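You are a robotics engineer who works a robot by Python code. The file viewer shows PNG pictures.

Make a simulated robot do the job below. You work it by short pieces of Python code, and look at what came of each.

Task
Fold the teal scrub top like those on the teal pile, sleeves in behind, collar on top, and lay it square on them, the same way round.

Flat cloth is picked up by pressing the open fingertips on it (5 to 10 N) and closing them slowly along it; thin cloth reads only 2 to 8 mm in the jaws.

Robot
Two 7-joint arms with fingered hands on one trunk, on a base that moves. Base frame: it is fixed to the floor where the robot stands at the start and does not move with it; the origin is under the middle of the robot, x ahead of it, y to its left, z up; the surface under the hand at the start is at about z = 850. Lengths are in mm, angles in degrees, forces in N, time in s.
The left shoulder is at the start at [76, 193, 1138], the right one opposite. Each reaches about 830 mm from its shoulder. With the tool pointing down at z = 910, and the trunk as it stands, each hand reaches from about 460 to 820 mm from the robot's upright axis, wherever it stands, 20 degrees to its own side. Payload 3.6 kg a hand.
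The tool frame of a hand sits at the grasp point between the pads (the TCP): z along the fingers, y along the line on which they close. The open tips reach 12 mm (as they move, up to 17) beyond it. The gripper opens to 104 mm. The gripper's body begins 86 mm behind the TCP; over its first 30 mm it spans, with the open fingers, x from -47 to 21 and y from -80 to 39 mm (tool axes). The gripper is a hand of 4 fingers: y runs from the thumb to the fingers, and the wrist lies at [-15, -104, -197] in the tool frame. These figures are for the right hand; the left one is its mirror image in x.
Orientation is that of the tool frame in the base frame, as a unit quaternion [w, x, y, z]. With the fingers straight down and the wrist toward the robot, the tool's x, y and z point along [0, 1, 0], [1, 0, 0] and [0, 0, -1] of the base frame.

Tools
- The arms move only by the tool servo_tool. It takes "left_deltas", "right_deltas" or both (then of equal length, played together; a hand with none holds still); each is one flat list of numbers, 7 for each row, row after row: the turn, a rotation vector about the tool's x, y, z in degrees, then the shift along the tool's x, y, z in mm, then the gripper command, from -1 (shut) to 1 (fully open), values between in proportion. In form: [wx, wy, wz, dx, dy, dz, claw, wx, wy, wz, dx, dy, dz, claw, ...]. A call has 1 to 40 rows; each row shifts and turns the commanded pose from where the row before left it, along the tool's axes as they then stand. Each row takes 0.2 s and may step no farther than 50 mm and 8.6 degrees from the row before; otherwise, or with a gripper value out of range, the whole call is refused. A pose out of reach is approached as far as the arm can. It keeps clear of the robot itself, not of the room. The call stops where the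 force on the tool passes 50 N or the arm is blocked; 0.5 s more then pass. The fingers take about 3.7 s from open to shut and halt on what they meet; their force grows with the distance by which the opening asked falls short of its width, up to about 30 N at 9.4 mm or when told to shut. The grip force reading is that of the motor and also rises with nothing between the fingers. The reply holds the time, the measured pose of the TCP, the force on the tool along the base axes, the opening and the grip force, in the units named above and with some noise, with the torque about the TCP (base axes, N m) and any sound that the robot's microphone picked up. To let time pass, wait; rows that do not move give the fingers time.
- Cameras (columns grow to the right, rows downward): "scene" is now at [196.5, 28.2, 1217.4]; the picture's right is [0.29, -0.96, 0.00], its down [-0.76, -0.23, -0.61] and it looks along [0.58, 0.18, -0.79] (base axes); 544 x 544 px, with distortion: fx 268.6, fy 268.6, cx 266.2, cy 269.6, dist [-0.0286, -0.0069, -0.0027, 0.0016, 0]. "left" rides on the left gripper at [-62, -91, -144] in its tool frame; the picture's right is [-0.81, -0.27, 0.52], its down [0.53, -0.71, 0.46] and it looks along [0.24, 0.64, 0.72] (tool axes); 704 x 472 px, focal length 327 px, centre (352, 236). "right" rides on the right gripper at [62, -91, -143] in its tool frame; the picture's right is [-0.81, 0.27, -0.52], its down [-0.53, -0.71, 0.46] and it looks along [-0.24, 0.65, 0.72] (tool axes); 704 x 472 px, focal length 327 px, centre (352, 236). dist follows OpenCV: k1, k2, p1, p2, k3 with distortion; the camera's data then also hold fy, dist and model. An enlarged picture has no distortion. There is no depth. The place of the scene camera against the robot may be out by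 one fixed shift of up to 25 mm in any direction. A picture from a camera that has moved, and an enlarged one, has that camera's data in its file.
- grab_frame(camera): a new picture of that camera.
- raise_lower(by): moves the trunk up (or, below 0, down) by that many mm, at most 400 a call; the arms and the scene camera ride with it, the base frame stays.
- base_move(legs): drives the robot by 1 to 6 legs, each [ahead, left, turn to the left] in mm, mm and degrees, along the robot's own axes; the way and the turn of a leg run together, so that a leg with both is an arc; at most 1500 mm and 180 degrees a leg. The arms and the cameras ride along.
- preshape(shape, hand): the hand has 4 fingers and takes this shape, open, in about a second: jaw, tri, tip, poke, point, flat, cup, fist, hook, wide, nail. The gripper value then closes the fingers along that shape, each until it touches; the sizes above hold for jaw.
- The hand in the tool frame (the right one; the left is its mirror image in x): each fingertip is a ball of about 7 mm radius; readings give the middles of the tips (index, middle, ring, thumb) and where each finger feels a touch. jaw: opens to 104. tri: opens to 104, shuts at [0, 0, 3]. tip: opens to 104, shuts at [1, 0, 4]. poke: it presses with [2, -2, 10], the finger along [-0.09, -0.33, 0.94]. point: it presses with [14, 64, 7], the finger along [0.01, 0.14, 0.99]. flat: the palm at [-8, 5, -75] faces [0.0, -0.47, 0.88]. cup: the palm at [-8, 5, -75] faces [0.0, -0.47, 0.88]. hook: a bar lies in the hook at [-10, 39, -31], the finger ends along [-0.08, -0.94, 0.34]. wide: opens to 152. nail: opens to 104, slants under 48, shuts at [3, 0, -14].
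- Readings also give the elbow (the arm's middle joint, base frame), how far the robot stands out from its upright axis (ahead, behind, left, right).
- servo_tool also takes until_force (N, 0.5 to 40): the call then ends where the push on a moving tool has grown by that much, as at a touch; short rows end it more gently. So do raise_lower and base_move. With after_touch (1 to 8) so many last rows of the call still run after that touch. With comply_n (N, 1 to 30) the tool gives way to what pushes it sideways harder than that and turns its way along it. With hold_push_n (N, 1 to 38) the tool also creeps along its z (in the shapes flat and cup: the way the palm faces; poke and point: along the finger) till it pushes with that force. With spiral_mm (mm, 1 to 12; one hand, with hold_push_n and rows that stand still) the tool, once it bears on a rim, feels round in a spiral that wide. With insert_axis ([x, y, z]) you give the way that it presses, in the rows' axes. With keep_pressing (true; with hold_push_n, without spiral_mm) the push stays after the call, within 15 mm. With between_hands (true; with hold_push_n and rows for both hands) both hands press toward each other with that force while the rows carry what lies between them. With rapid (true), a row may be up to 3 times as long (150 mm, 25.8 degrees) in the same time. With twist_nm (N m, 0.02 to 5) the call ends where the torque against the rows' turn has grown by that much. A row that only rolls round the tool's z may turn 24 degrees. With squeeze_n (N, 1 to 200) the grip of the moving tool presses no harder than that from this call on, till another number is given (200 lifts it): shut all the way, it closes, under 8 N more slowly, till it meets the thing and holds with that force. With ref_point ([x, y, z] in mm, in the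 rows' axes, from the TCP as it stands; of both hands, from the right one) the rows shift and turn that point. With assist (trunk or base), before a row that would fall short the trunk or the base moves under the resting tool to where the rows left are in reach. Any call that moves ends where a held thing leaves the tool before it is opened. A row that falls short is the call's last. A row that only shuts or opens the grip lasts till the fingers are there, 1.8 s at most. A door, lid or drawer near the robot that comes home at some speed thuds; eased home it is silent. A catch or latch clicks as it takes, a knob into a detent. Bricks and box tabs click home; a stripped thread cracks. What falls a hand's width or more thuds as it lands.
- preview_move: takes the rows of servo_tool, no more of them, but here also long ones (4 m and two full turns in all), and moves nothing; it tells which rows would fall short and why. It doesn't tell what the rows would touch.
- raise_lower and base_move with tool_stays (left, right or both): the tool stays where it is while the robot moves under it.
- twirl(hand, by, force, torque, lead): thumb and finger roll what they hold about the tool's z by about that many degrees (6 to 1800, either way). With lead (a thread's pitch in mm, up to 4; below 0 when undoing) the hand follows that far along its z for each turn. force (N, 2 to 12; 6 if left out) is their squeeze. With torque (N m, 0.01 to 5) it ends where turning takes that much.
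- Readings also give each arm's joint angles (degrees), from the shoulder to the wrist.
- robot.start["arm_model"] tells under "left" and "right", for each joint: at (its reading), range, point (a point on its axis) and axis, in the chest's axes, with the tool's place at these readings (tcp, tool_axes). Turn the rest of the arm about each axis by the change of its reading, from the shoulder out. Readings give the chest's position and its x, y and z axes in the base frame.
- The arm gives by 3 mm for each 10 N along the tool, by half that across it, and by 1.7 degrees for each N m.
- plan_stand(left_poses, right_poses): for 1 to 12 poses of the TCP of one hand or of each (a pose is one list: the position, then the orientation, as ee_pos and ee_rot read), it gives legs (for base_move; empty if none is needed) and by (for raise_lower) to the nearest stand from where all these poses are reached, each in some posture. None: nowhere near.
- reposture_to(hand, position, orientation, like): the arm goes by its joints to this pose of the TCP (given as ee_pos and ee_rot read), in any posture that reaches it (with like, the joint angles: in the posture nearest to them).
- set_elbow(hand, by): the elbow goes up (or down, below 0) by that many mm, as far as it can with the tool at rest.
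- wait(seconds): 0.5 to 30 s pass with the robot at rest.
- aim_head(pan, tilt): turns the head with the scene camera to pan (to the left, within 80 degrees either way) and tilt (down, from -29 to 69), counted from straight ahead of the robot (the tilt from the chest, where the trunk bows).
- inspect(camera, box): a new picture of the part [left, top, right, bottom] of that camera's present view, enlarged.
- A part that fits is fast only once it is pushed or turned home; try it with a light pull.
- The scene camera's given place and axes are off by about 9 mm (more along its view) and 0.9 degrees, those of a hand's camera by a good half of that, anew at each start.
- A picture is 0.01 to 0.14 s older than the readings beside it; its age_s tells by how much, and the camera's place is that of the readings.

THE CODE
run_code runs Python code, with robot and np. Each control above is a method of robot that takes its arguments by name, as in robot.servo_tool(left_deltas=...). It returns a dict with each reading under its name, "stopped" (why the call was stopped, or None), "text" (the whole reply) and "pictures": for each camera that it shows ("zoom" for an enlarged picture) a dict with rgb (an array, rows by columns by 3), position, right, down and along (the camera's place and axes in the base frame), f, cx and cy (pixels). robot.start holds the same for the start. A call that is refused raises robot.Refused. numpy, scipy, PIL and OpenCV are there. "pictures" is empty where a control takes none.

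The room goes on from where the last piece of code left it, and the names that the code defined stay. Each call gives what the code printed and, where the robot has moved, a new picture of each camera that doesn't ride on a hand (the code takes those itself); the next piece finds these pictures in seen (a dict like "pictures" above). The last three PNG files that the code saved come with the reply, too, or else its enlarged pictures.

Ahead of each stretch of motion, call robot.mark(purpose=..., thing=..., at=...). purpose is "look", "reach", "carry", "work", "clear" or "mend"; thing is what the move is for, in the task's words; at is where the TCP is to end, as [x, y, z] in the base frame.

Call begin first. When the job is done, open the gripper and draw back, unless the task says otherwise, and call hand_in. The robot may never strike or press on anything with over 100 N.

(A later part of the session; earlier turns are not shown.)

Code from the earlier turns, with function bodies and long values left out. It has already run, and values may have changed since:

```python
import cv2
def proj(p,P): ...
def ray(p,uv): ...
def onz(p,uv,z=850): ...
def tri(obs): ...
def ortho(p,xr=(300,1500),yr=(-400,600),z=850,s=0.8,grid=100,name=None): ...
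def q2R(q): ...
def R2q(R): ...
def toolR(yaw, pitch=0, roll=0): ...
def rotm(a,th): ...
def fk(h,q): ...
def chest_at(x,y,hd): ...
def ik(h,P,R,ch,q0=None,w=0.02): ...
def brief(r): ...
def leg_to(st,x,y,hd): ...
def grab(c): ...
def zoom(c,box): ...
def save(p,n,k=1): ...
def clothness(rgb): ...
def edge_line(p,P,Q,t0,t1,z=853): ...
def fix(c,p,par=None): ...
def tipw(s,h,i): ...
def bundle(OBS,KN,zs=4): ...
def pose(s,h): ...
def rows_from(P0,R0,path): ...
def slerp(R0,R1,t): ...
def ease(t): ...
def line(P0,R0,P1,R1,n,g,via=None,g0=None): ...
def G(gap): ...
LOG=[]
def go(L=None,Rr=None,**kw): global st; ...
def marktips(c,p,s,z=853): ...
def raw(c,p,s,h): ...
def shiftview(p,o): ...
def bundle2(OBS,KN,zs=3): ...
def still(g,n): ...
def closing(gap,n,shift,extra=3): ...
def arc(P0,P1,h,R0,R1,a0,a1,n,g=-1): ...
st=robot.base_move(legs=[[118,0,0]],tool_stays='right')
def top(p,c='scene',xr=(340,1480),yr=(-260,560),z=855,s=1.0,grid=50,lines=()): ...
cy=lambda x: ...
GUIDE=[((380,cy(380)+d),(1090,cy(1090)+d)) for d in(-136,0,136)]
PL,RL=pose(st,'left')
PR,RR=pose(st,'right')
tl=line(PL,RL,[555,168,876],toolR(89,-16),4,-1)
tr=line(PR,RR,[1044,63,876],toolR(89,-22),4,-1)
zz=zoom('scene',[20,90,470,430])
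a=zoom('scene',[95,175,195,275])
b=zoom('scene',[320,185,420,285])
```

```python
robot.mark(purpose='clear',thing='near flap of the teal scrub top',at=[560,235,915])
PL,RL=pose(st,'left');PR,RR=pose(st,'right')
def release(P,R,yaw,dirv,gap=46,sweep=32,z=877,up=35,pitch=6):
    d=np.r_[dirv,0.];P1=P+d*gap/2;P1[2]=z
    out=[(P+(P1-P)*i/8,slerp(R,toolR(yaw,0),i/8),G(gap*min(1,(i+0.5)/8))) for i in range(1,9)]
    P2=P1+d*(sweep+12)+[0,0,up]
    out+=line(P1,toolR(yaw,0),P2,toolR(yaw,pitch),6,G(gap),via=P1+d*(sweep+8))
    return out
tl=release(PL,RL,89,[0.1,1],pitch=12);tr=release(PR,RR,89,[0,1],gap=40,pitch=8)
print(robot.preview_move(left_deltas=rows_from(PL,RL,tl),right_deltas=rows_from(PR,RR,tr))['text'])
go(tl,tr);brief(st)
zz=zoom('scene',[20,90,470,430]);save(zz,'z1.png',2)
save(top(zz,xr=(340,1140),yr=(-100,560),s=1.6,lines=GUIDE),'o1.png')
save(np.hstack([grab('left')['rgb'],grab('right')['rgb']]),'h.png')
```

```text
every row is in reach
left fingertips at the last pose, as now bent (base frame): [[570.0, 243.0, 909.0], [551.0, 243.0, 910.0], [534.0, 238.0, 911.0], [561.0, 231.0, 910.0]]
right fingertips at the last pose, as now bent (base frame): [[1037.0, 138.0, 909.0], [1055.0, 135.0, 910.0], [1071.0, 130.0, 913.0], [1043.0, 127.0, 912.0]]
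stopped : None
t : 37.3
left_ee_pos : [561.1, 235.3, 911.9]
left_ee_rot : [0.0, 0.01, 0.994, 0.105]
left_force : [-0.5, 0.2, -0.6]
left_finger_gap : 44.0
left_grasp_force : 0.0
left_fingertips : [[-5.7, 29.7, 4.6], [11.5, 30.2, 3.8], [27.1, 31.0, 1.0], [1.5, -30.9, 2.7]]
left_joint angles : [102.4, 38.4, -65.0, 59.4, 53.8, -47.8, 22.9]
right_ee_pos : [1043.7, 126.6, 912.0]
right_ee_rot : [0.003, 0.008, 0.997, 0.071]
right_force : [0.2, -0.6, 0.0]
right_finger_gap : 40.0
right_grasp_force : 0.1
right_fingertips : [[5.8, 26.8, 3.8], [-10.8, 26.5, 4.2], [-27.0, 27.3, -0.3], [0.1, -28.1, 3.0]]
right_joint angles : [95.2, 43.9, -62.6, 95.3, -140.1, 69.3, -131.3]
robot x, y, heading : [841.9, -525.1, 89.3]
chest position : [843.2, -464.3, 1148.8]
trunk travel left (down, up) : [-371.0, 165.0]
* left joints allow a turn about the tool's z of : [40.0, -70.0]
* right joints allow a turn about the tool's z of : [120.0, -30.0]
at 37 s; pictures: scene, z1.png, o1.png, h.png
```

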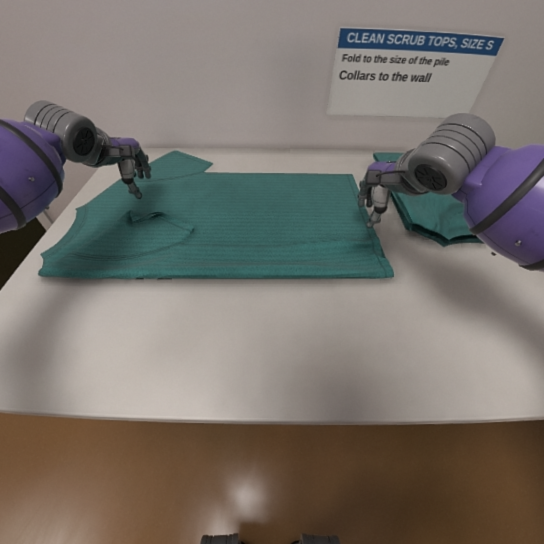

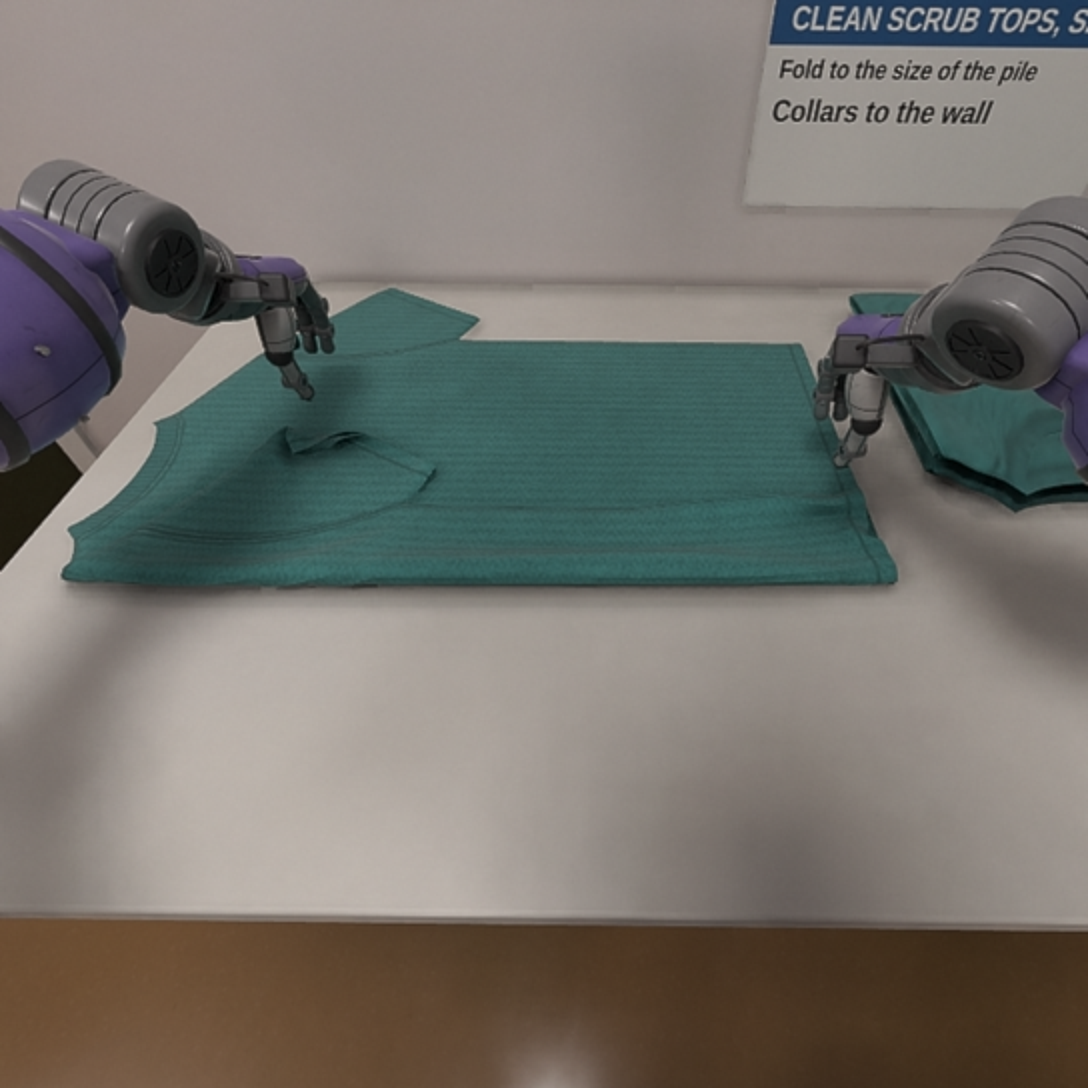

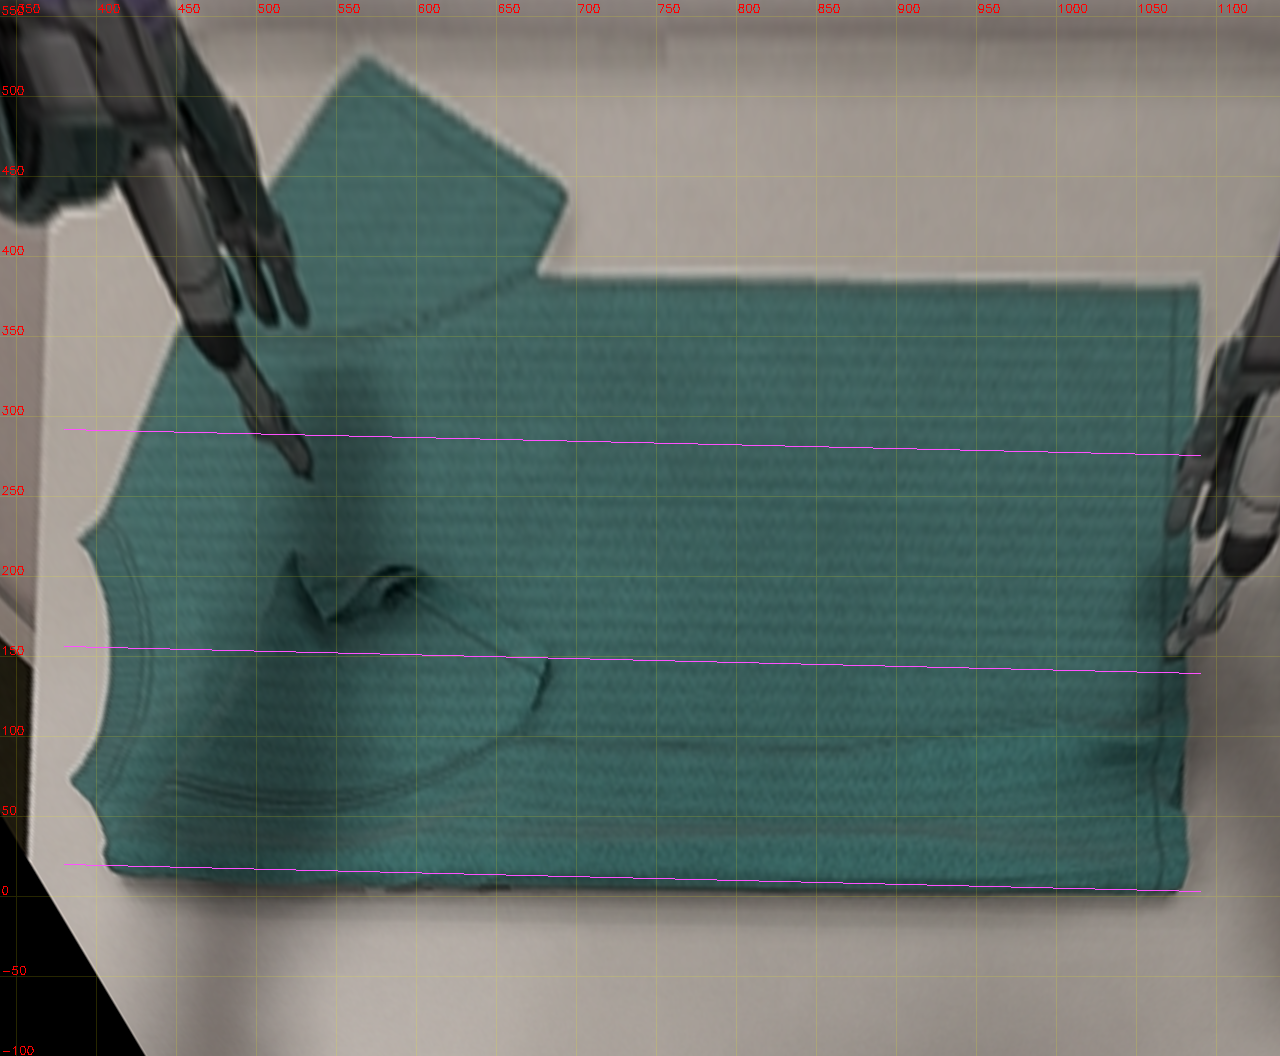

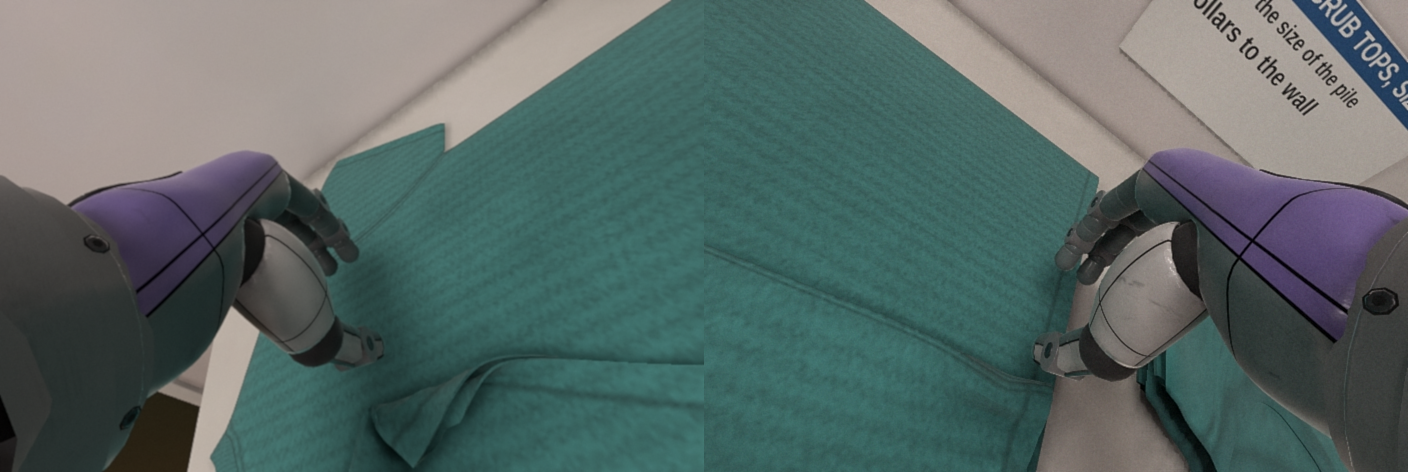

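```python
PL,RL=pose(st,'left');PR,RR=pose(st,'right')
for ah in (750,765,775,785,800):
    t=[(np.array([665,-525+ah,863.]),toolR(89),0)]
    print(ah,robot.preview_move(left_deltas=rows_from(PL,RL,t))['text'].split('left fingertips')[0].replace('\n',' | '))
for y in (400,420,440,460,480,500):
    print(y,robot.plan_stand(left_poses=[[562,y,863]+R2q(toolR(89))],right_poses=[[1050,350,863]+R2q(toolR(89))])['text'].replace('\n',' '))
s=fix('scene',grab('scene'))
for uv in [(20,413),(270,419),(520,418)]: print(np.round(onz(s,uv,850)))
lp=fix('left',grab('left'));rp=fix('right',grab('right'))
print('G',onz(lp,(443,124),855),'F',onz(lp,(445,151),855),'H',onz(lp,(337,161),855),'B',onz(rp,(1098-704,178),855))
```

```text
750 every row is in reach | 
765 every row is in reach | 
775 every row is in reach | 
785 every row is in reach | 
800 left hand would fall short: row 1 (row 1: the arm is stretched; short by 25.0 mm and 3.0 degrees; the last pose is in reach with the trunk moved by -100.0 mm; with assist the robot looks for a place from which the rows are in reach) | 
400 legs: [[225.0, 75.0, 0.0]] by: -100.0
420 legs: [[225.0, 75.0, 0.0]] by: -100.0
440 legs: [[225.0, 75.0, 0.0]] by: -100.0
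460 legs: [[225.0, 75.0, 0.0]] by: -100.0
480 legs: [[300.0, 75.0, 0.0], [0.0, 0.0, -15.0]] by: 100.0
500 legs: [[300.0, 75.0, 0.0], [0.0, 0.0, -15.0]] by: 100.0
[ 503. -223.  850.]
[ 837. -230.  850.]
[1176. -244.  850.]
G [687.20588486 437.83620199 855.        ] F [668.41655006 391.61867043 855.        ] H [559.95782745 526.96590678 855.        ] B [1082.19605553  376.24576193  855.        ]
at 37 s; pictures: scene
```

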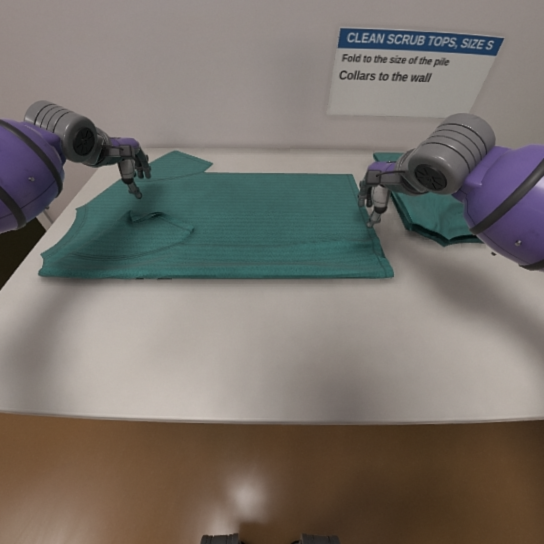

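```python
robot.mark(purpose='reach',thing='far sleeve and hem corner of the teal scrub top',at=[560,490,863])
st=robot.base_move(legs=[leg_to(st,785,-288,89.0)]);brief(st)
S4={c:grab(c) for c in('scene','left','right')};ST4=st
save(np.hstack([S4['left']['rgb'],S4['right']['rgb']]),'h.png',1.4)
save(top(S4['scene'],xr=(340,1140),yr=(-100,560),s=1.6,lines=GUIDE),'o1.png')
```

```text
stopped : None
t : 39.5
left_ee_pos : [509.1, 472.6, 911.4]
left_ee_rot : [0.0, 0.012, 0.994, 0.105]
left_force : [-0.3, 0.0, -0.3]
left_finger_gap : 44.0
left_grasp_force : 0.0
left_fingertips : [[-5.7, 29.7, 4.6], [11.5, 30.2, 3.8], [27.1, 31.0, 1.0], [1.5, -30.9, 2.7]]
left_joint angles : [102.4, 38.4, -65.0, 59.5, 53.8, -47.9, 23.0]
right_ee_pos : [991.5, 362.5, 911.5]
right_ee_rot : [0.003, 0.01, 0.998, 0.07]
right_force : [-0.1, -0.2, 0.2]
right_finger_gap : 40.0
right_grasp_force : 0.1
right_fingertips : [[5.8, 26.8, 3.8], [-10.8, 26.5, 4.2], [-27.0, 27.3, -0.3], [0.1, -28.1, 3.0]]
right_joint angles : [95.2, 43.9, -62.6, 95.2, -140.0, 69.3, -131.5]
robot x, y, heading : [786.7, -287.5, 89.1]
chest position : [787.8, -227.7, 1148.7]
trunk travel left (down, up) : [-372.0, 164.0]
at 39 s; pictures: scene, h.png, o1.png
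```

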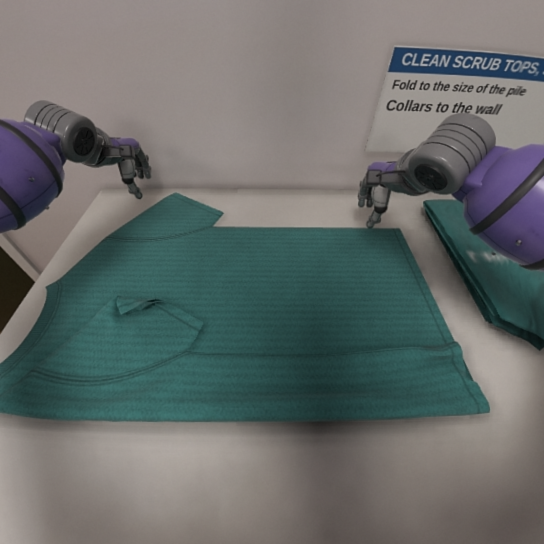

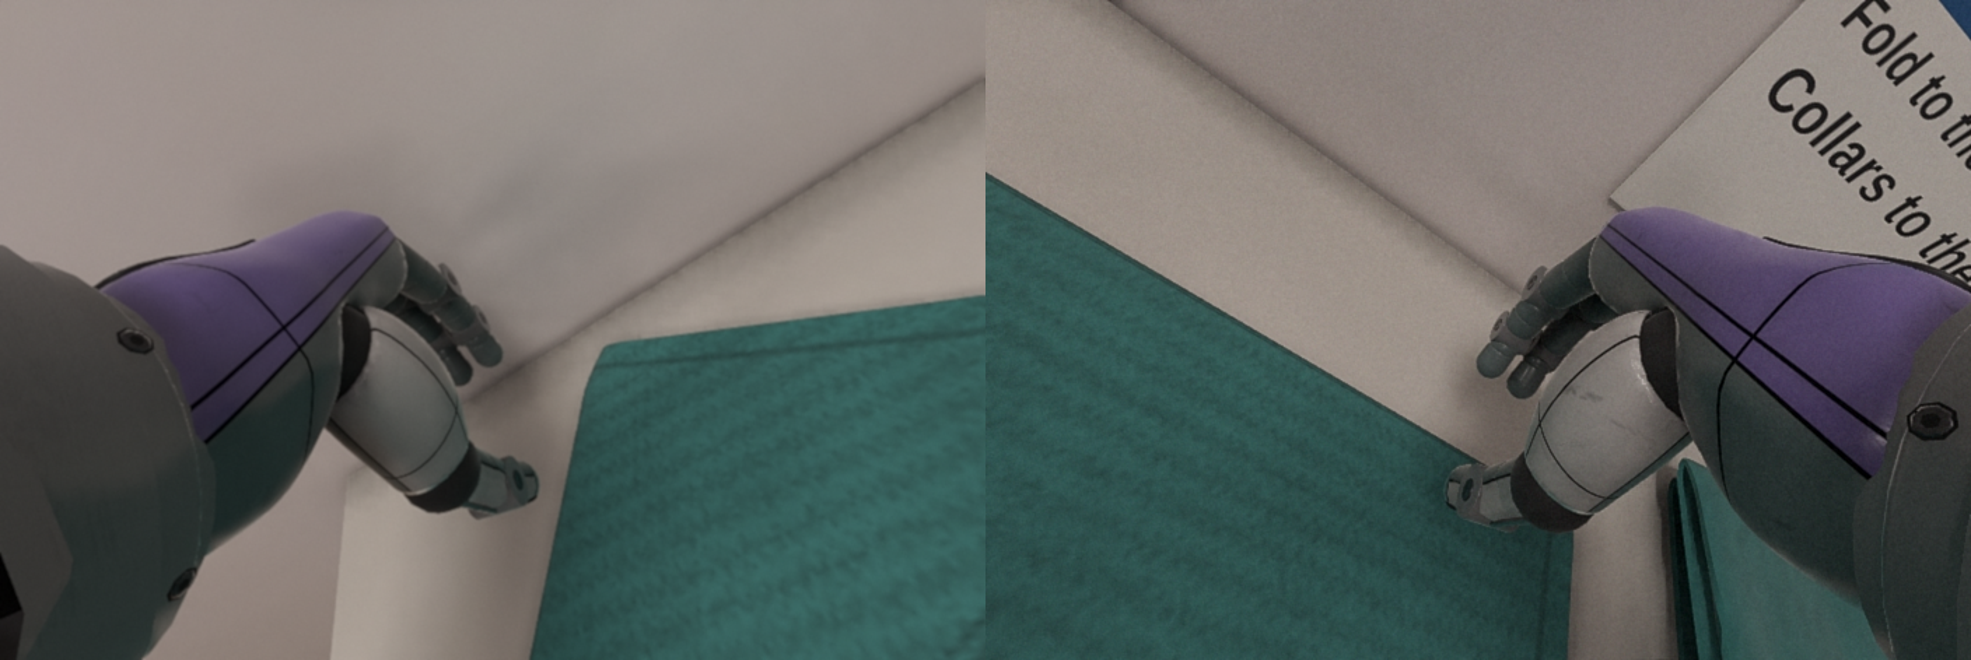

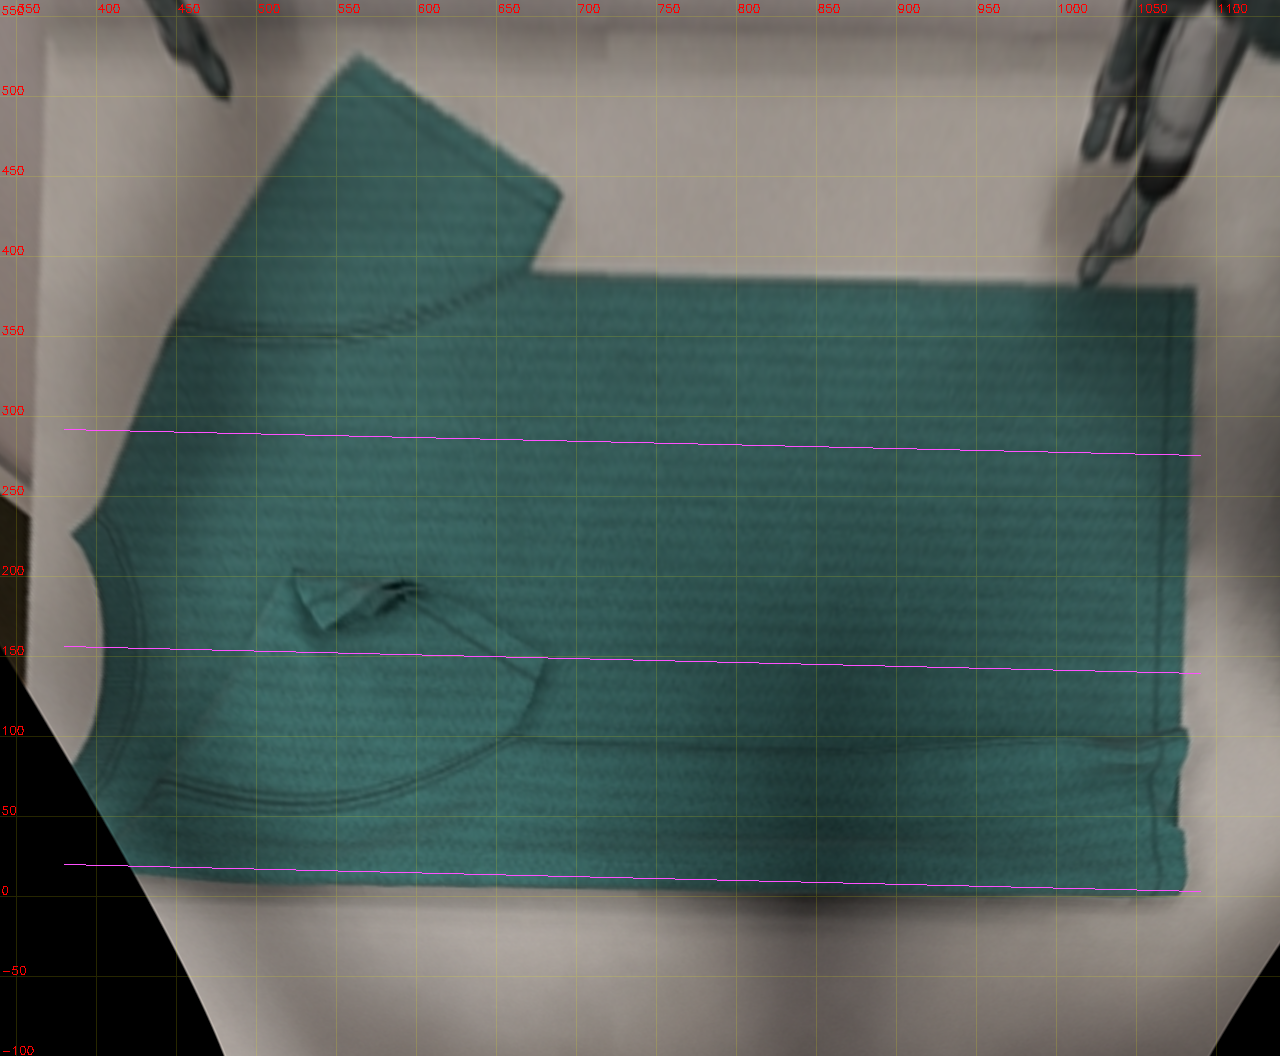

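```python
lp=fix('left',S4['left']);rp=fix('right',S4['right'])
print('H',onz(lp,np.array([605,346])/1.4,854),'kink',onz(lp,np.array([585,390])/1.4,854),'cuff',onz(lp,np.array([980,296])/1.4,854),'wall',onz(lp,np.array([600,318])/1.4,850))
print('side',onz(rp,np.array([1476-986,461])/1.4,854),onz(rp,np.array([10,177])/1.4,854),'hem',onz(rp,np.array([1573-986,540])/1.4,854))
PL,RL=pose(st,'left');PR,RR=pose(st,'right')
tl=line(PL,RL,[565,487,872],toolR(91),6,G(42),via=[560,486,900]);tr=line(PR,RR,[1050,347,872],toolR(89),6,G(38),via=[1046,349,900])
print(robot.preview_move(left_deltas=rows_from(PL,RL,tl+[(np.array([565,487,858]),toolR(91),0)]),right_deltas=rows_from(PR,RR,tr+[(np.array([1050,347,858]),toolR(89),0)]))['text'])
```

```text
H [558.53335544 527.43579618 854.        ] kink [537.78997275 507.85954343 854.        ] cuff [680.14592852 449.43076071 854.        ] wall [564.36803044 553.38682381 850.        ]
side [1017.52068596  385.12266081  854.        ] [783.30764085 392.14452735 854.        ] hem [1082.99897359  371.46717702  854.        ]
every row is in reach
left fingertips at the last pose, as now bent (base frame): [[571.0, 517.0, 854.0], [554.0, 516.0, 854.0], [538.0, 517.0, 857.0], [565.0, 456.0, 855.0]]
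right fingertips at the last pose, as now bent (base frame): [[1045.0, 374.0, 854.0], [1062.0, 373.0, 854.0], [1078.0, 373.0, 858.0], [1050.0, 319.0, 855.0]]
at 39 s; pictures: scene
```

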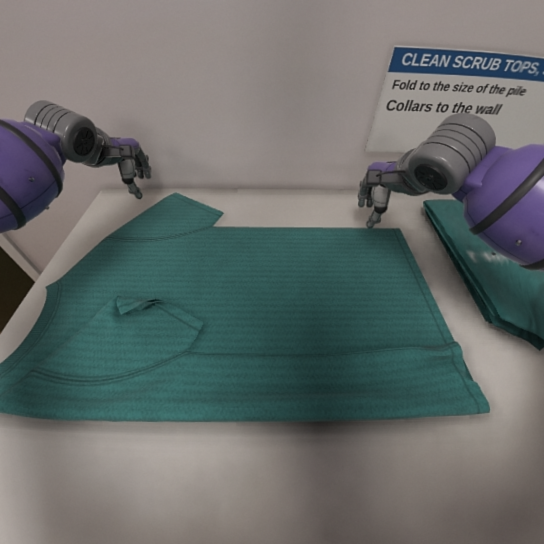

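```python
tl=line(PL,RL,[564,486,871],toolR(91),6,G(42),via=[560,486,900]);tr=line(PR,RR,[1050,348,871],toolR(89),6,G(38),via=[1046,349,900])
go(tl,tr);print(st['stopped'],st['left_ee_pos'],st['left_force'],st['right_ee_pos'],st['right_force'])
st=robot.servo_tool(left_deltas=still(G(42),7),right_deltas=still(G(38),7),hold_push_n=7);brief(st)
a=zoom('left',[270,190,450,400]);b=zoom('right',[260,200,440,410])
save(np.hstack([a['rgb'],b['rgb']]),'z1.png')
```

```text
None [564.2, 485.9, 871.8] [0.1, -0.4, -0.3] [1049.7, 348.2, 871.2] [0.2, -0.2, 0.4]
stopped : None
t : 42.7
left_ee_pos : [563.9, 486.2, 863.3]
left_ee_rot : [0.003, -0.009, 1.0, 0.003]
left_force : [-0.7, -0.3, 6.8]
left_finger_gap : 42.4
left_grasp_force : 0.1
left_fingertips : [[-6.2, 28.4, 3.7], [11.6, 28.1, 4.4], [26.9, 29.1, 1.2], [-0.1, -30.0, 2.6]]
left_joint angles : [106.7, 17.8, -64.7, 28.5, 57.9, -51.8, 12.9]
right_ee_pos : [1049.9, 348.2, 862.9]
right_ee_rot : [-0.002, 0.01, 1.0, 0.003]
right_force : [0.6, -0.4, 7.6]
right_finger_gap : 39.2
right_grasp_force : 0.1
right_fingertips : [[5.7, 25.9, 3.5], [-11.3, 25.8, 4.3], [-26.8, 26.4, -1.0], [0.5, -27.4, 2.6]]
right_joint angles : [92.3, 48.4, -62.8, 88.2, -130.8, 64.6, -140.9]
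robot x, y, heading : [786.6, -287.1, 89.1]
chest position : [787.7, -229.1, 1148.9]
trunk travel left (down, up) : [-372.0, 164.0]
* left_mean force : [-0.31, -0.19, 3.48]
* right_mean force : [0.31, -0.26, 3.65]
* left joints allow a turn about the tool's z of : [10.0, -30.0]
* right joints allow a turn about the tool's z of : [110.0, -20.0]
at 43 s; pictures: scene, z1.png
```

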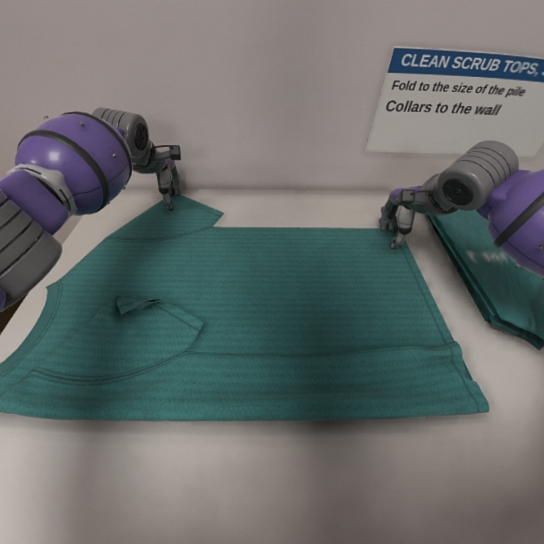

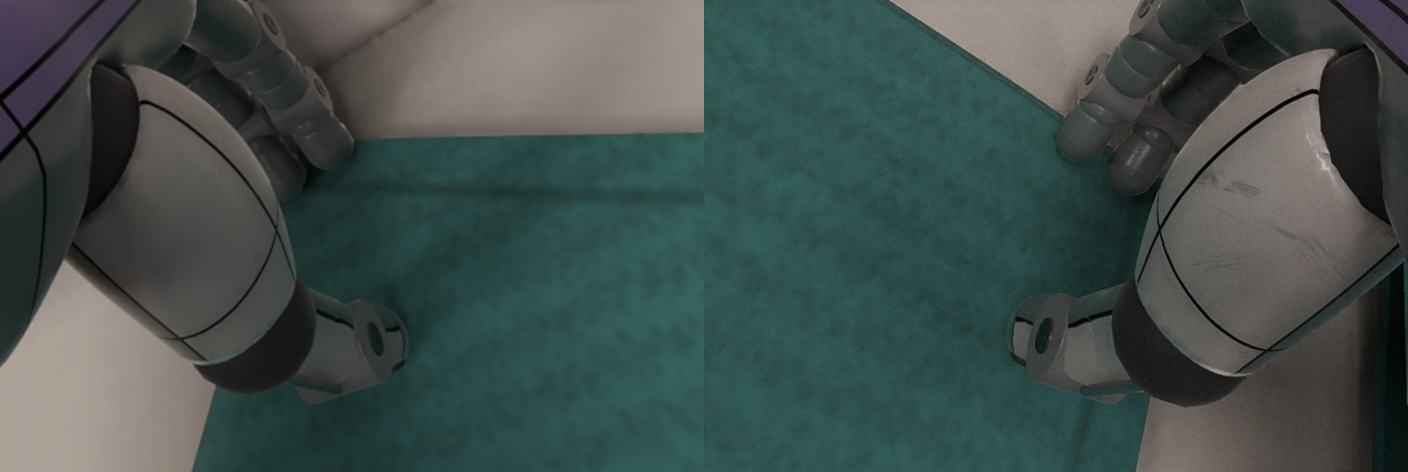

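```python
st=robot.servo_tool(left_deltas=closing(42,9,-24),right_deltas=closing(39,9,-22),hold_push_n=7);brief(st)
a=zoom('left',[270,190,450,400]);b=zoom('right',[260,200,440,410])
save(np.hstack([a['rgb'],b['rgb']]),'z1.png')
save(top(grab('scene'),xr=(340,1140),yr=(-100,560),s=1.6,lines=GUIDE),'o1.png')
```

```text
stopped : None
t : 45.6
left_ee_pos : [564.4, 462.4, 862.7]
left_ee_rot : [0.003, -0.009, 1.0, 0.005]
left_force : [-0.8, 1.5, 7.0]
left_finger_gap : 3.6
left_grasp_force : 30.2
left_fingertips : [[-5.6, 9.8, 4.3], [9.5, 1.6, -0.2], [26.5, 3.3, -0.1], [-1.5, 1.6, -1.0]]
left_joint angles : [102.8, 26.8, -65.7, 48.2, 53.7, -56.1, 24.1]
right_ee_pos : [1048.0, 327.1, 862.5]
right_ee_rot : [-0.003, 0.01, 1.0, 0.006]
right_force : [-1.7, -0.1, 8.4]
right_finger_gap : 2.4
right_grasp_force : 30.1
right_fingertips : [[5.4, 11.5, 3.2], [-11.8, 7.2, 2.7], [-27.6, 4.3, -0.1], [0.3, 1.0, -0.9]]
right_joint angles : [90.4, 51.8, -62.5, 94.7, -131.9, 65.1, -137.5]
robot x, y, heading : [786.6, -287.1, 89.1]
chest position : [787.4, -229.0, 1148.9]
trunk travel left (down, up) : [-372.0, 164.0]
* left_mean force : [-0.49, 1.42, 7.65]
* right_mean force : [-0.95, 0.14, 7.54]
* left joints allow a turn about the tool's z of : [30.0, -50.0]
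* right joints allow a turn about the tool's z of : [130.0, -20.0]
at 46 s; pictures: scene, z1.png, o1.png
```

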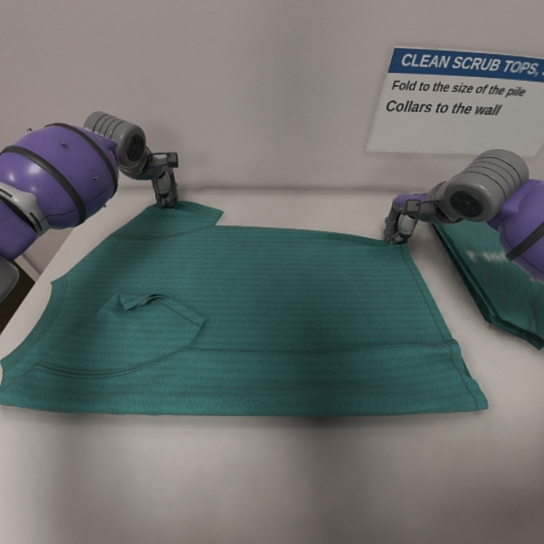

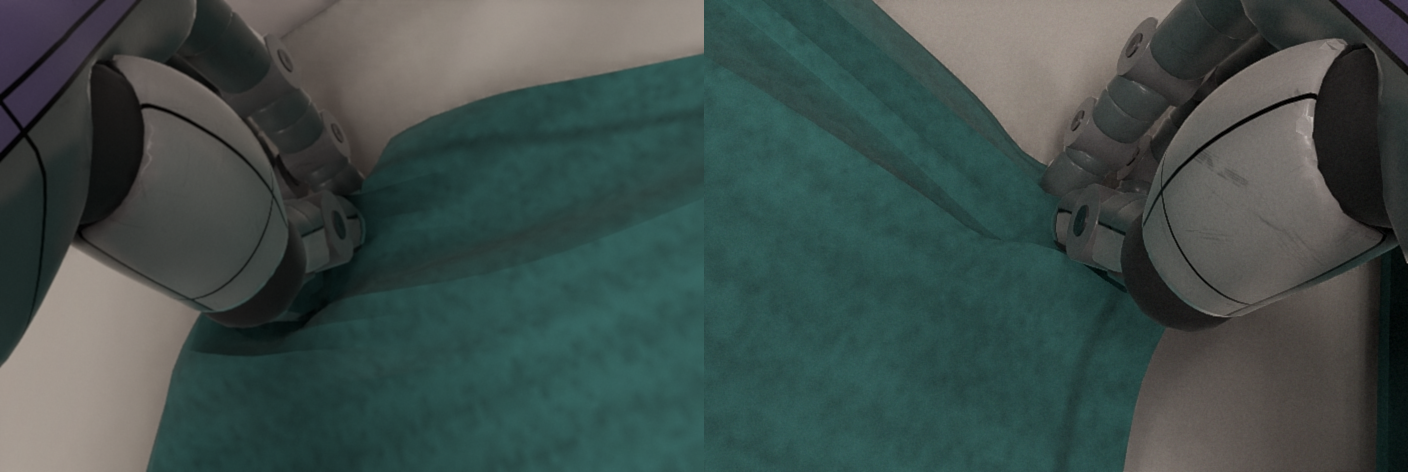

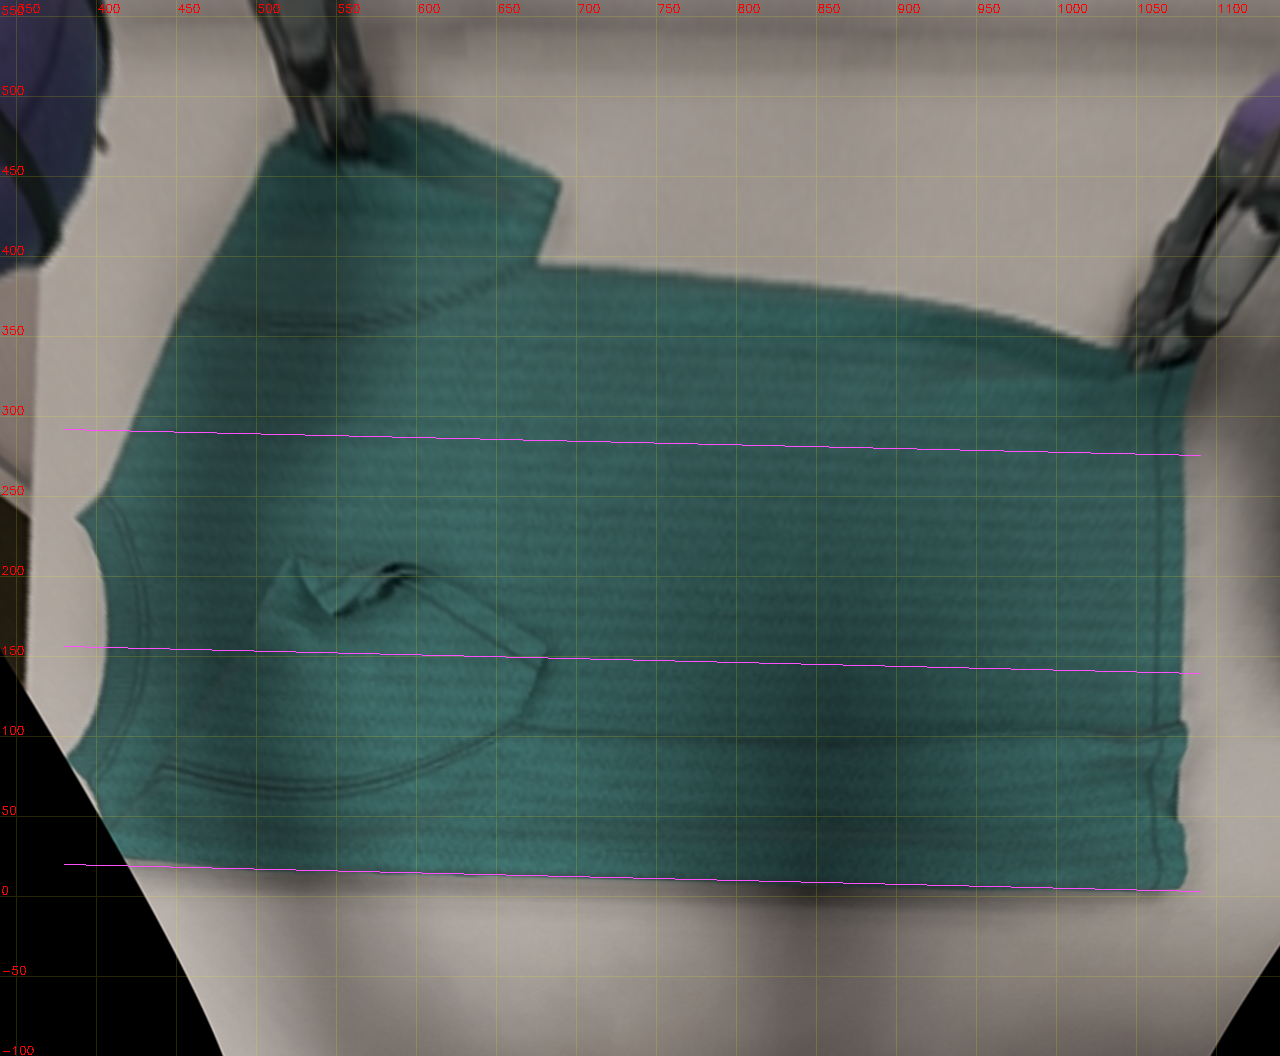

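```python
robot.mark(purpose='work',thing='fold the far side and sleeve of the teal scrub top in',at=[556,122,880])
def go(L=None,Rr=None,dz0=0,**kw):
    global st
    a={}
    for h,path in(('left',L),('right',Rr)):
        if path is not None:
            P,R=pose(st,h);a[h+'_deltas']=rows_from(P-[0,0,dz0],R,path)
    st=robot.servo_tool(**a,**kw);LOG.append(st);return st
L0,RL=pose(st,'left');R0_,RR=pose(st,'right')
L1=np.array([556,122,880.]);R1=np.array([1046,225,876.])
tl=arc(L0,L1,122,RL,toolR(89,10),0,75,9);tr=arc(R0_,R1,34,RR,toolR(89,10),0,95,9)
go(tl,tr,dz0=4.5);print(st['stopped'],st['left_ee_pos'],st['left_finger_gap'],st['right_ee_pos'],st['right_finger_gap'])
p1=grab('scene');save(p1,'z1.png',2)
```

```text
None [561.0, 333.0, 987.2] 1.6 [1048.5, 271.4, 904.0] 0.0
at 49 s; pictures: scene, z1.png
```

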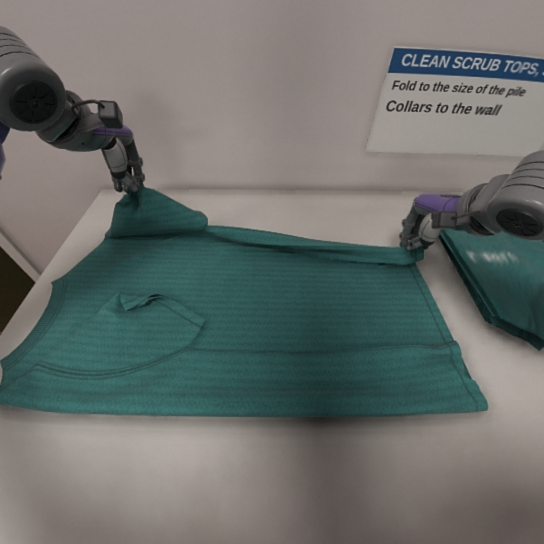

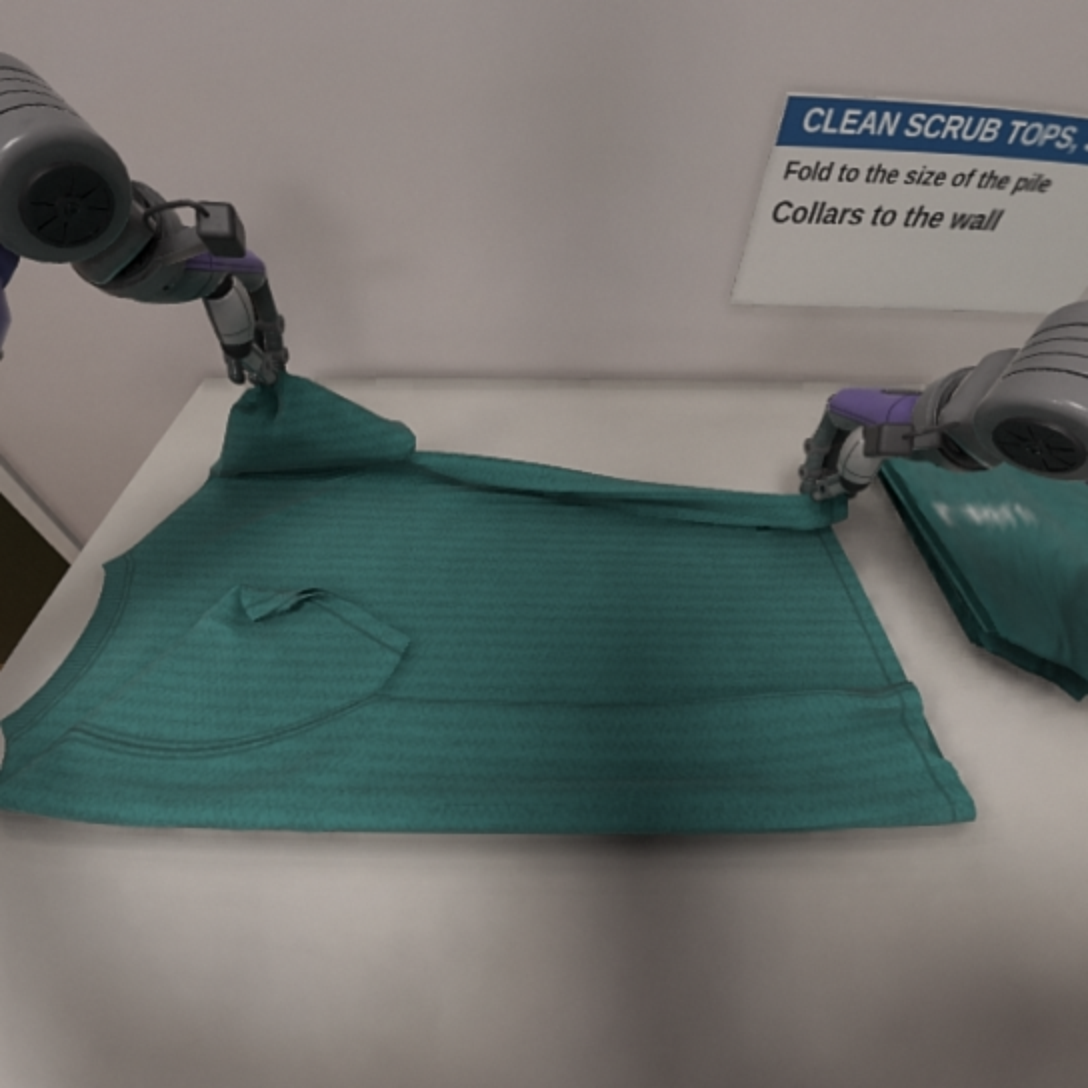

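```python
st=robot.base_move(legs=[[-112,0,0]],tool_stays='right');print(st['stopped'],st['left_ee_pos'],st['right_ee_pos'],st['robot x, y, heading'])
PL,RL=pose(st,'left');PR,RR=pose(st,'right')
tl=line(PL,RL,[556,122,882],toolR(89,22),8,-1,via=[557,140,950]);tr=line(PR,RR,[1046,226,877],toolR(89,22),8,-1,via=[1047,240,900])
pv_=robot.preview_move(left_deltas=rows_from(PL,RL,tl),right_deltas=rows_from(PR,RR,tr))['text'];print(pv_)
if pv_.startswith('every'):
    go(tl,tr);brief(st)
zz=zoom('scene',[0,110,500,450]);save(zz,'z1.png',2)
save(top(grab('scene'),xr=(340,1140),yr=(-100,460),s=1.6,lines=GUIDE),'o1.png')
save(np.hstack([grab('left')['rgb'],grab('right')['rgb']]),'h.png')
```

```text
None [559.4, 218.2, 987.2] [1048.2, 268.5, 903.8] [782.9, -398.8, 89.0]
every row is in reach
left fingertips at the last pose, as now bent (base frame): [[562.0, 134.0, 881.0], [546.0, 119.0, 881.0], [529.0, 125.0, 882.0], [557.0, 124.0, 883.0]]
right fingertips at the last pose, as now bent (base frame): [[1039.0, 238.0, 876.0], [1056.0, 234.0, 876.0], [1073.0, 228.0, 878.0], [1045.0, 227.0, 878.0]]
stopped : None
t : 55.1
left_ee_pos : [556.6, 123.0, 881.2]
left_ee_rot : [0.003, 0.007, 0.982, 0.191]
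left_force : [0.1, 0.2, -0.5]
left_finger_gap : 0.4
left_grasp_force : 30.5
left_fingertips : [[-5.6, 11.0, 5.4], [10.4, -1.9, -1.8], [26.4, 1.5, -0.1], [-1.6, 1.5, -0.5]]
left_joint angles : [74.0, 71.0, -63.6, 131.1, 11.3, -60.2, 76.1]
right_ee_pos : [1046.0, 226.4, 877.4]
right_ee_rot : [0.001, 0.01, 0.982, 0.191]
right_force : [-0.2, -0.4, 0.8]
right_finger_gap : 0.4
right_grasp_force : 30.3
right_fingertips : [[6.8, 10.0, 4.4], [-10.1, 7.8, 3.4], [-27.3, 2.5, 0.5], [2.6, 0.9, -1.2]]
right_joint angles : [79.5, 57.0, -59.1, 105.7, -159.3, 51.8, -120.0]
robot x, y, heading : [782.9, -398.6, 89.0]
chest position : [785.8, -342.2, 1149.6]
trunk travel left (down, up) : [-373.0, 163.0]
* left joints allow a turn about the tool's z of : [40.0, -60.0]
* right joints allow a turn about the tool's z of : [10.0, -30.0]
at 55 s; pictures: scene, z1.png, o1.png, h.png
```

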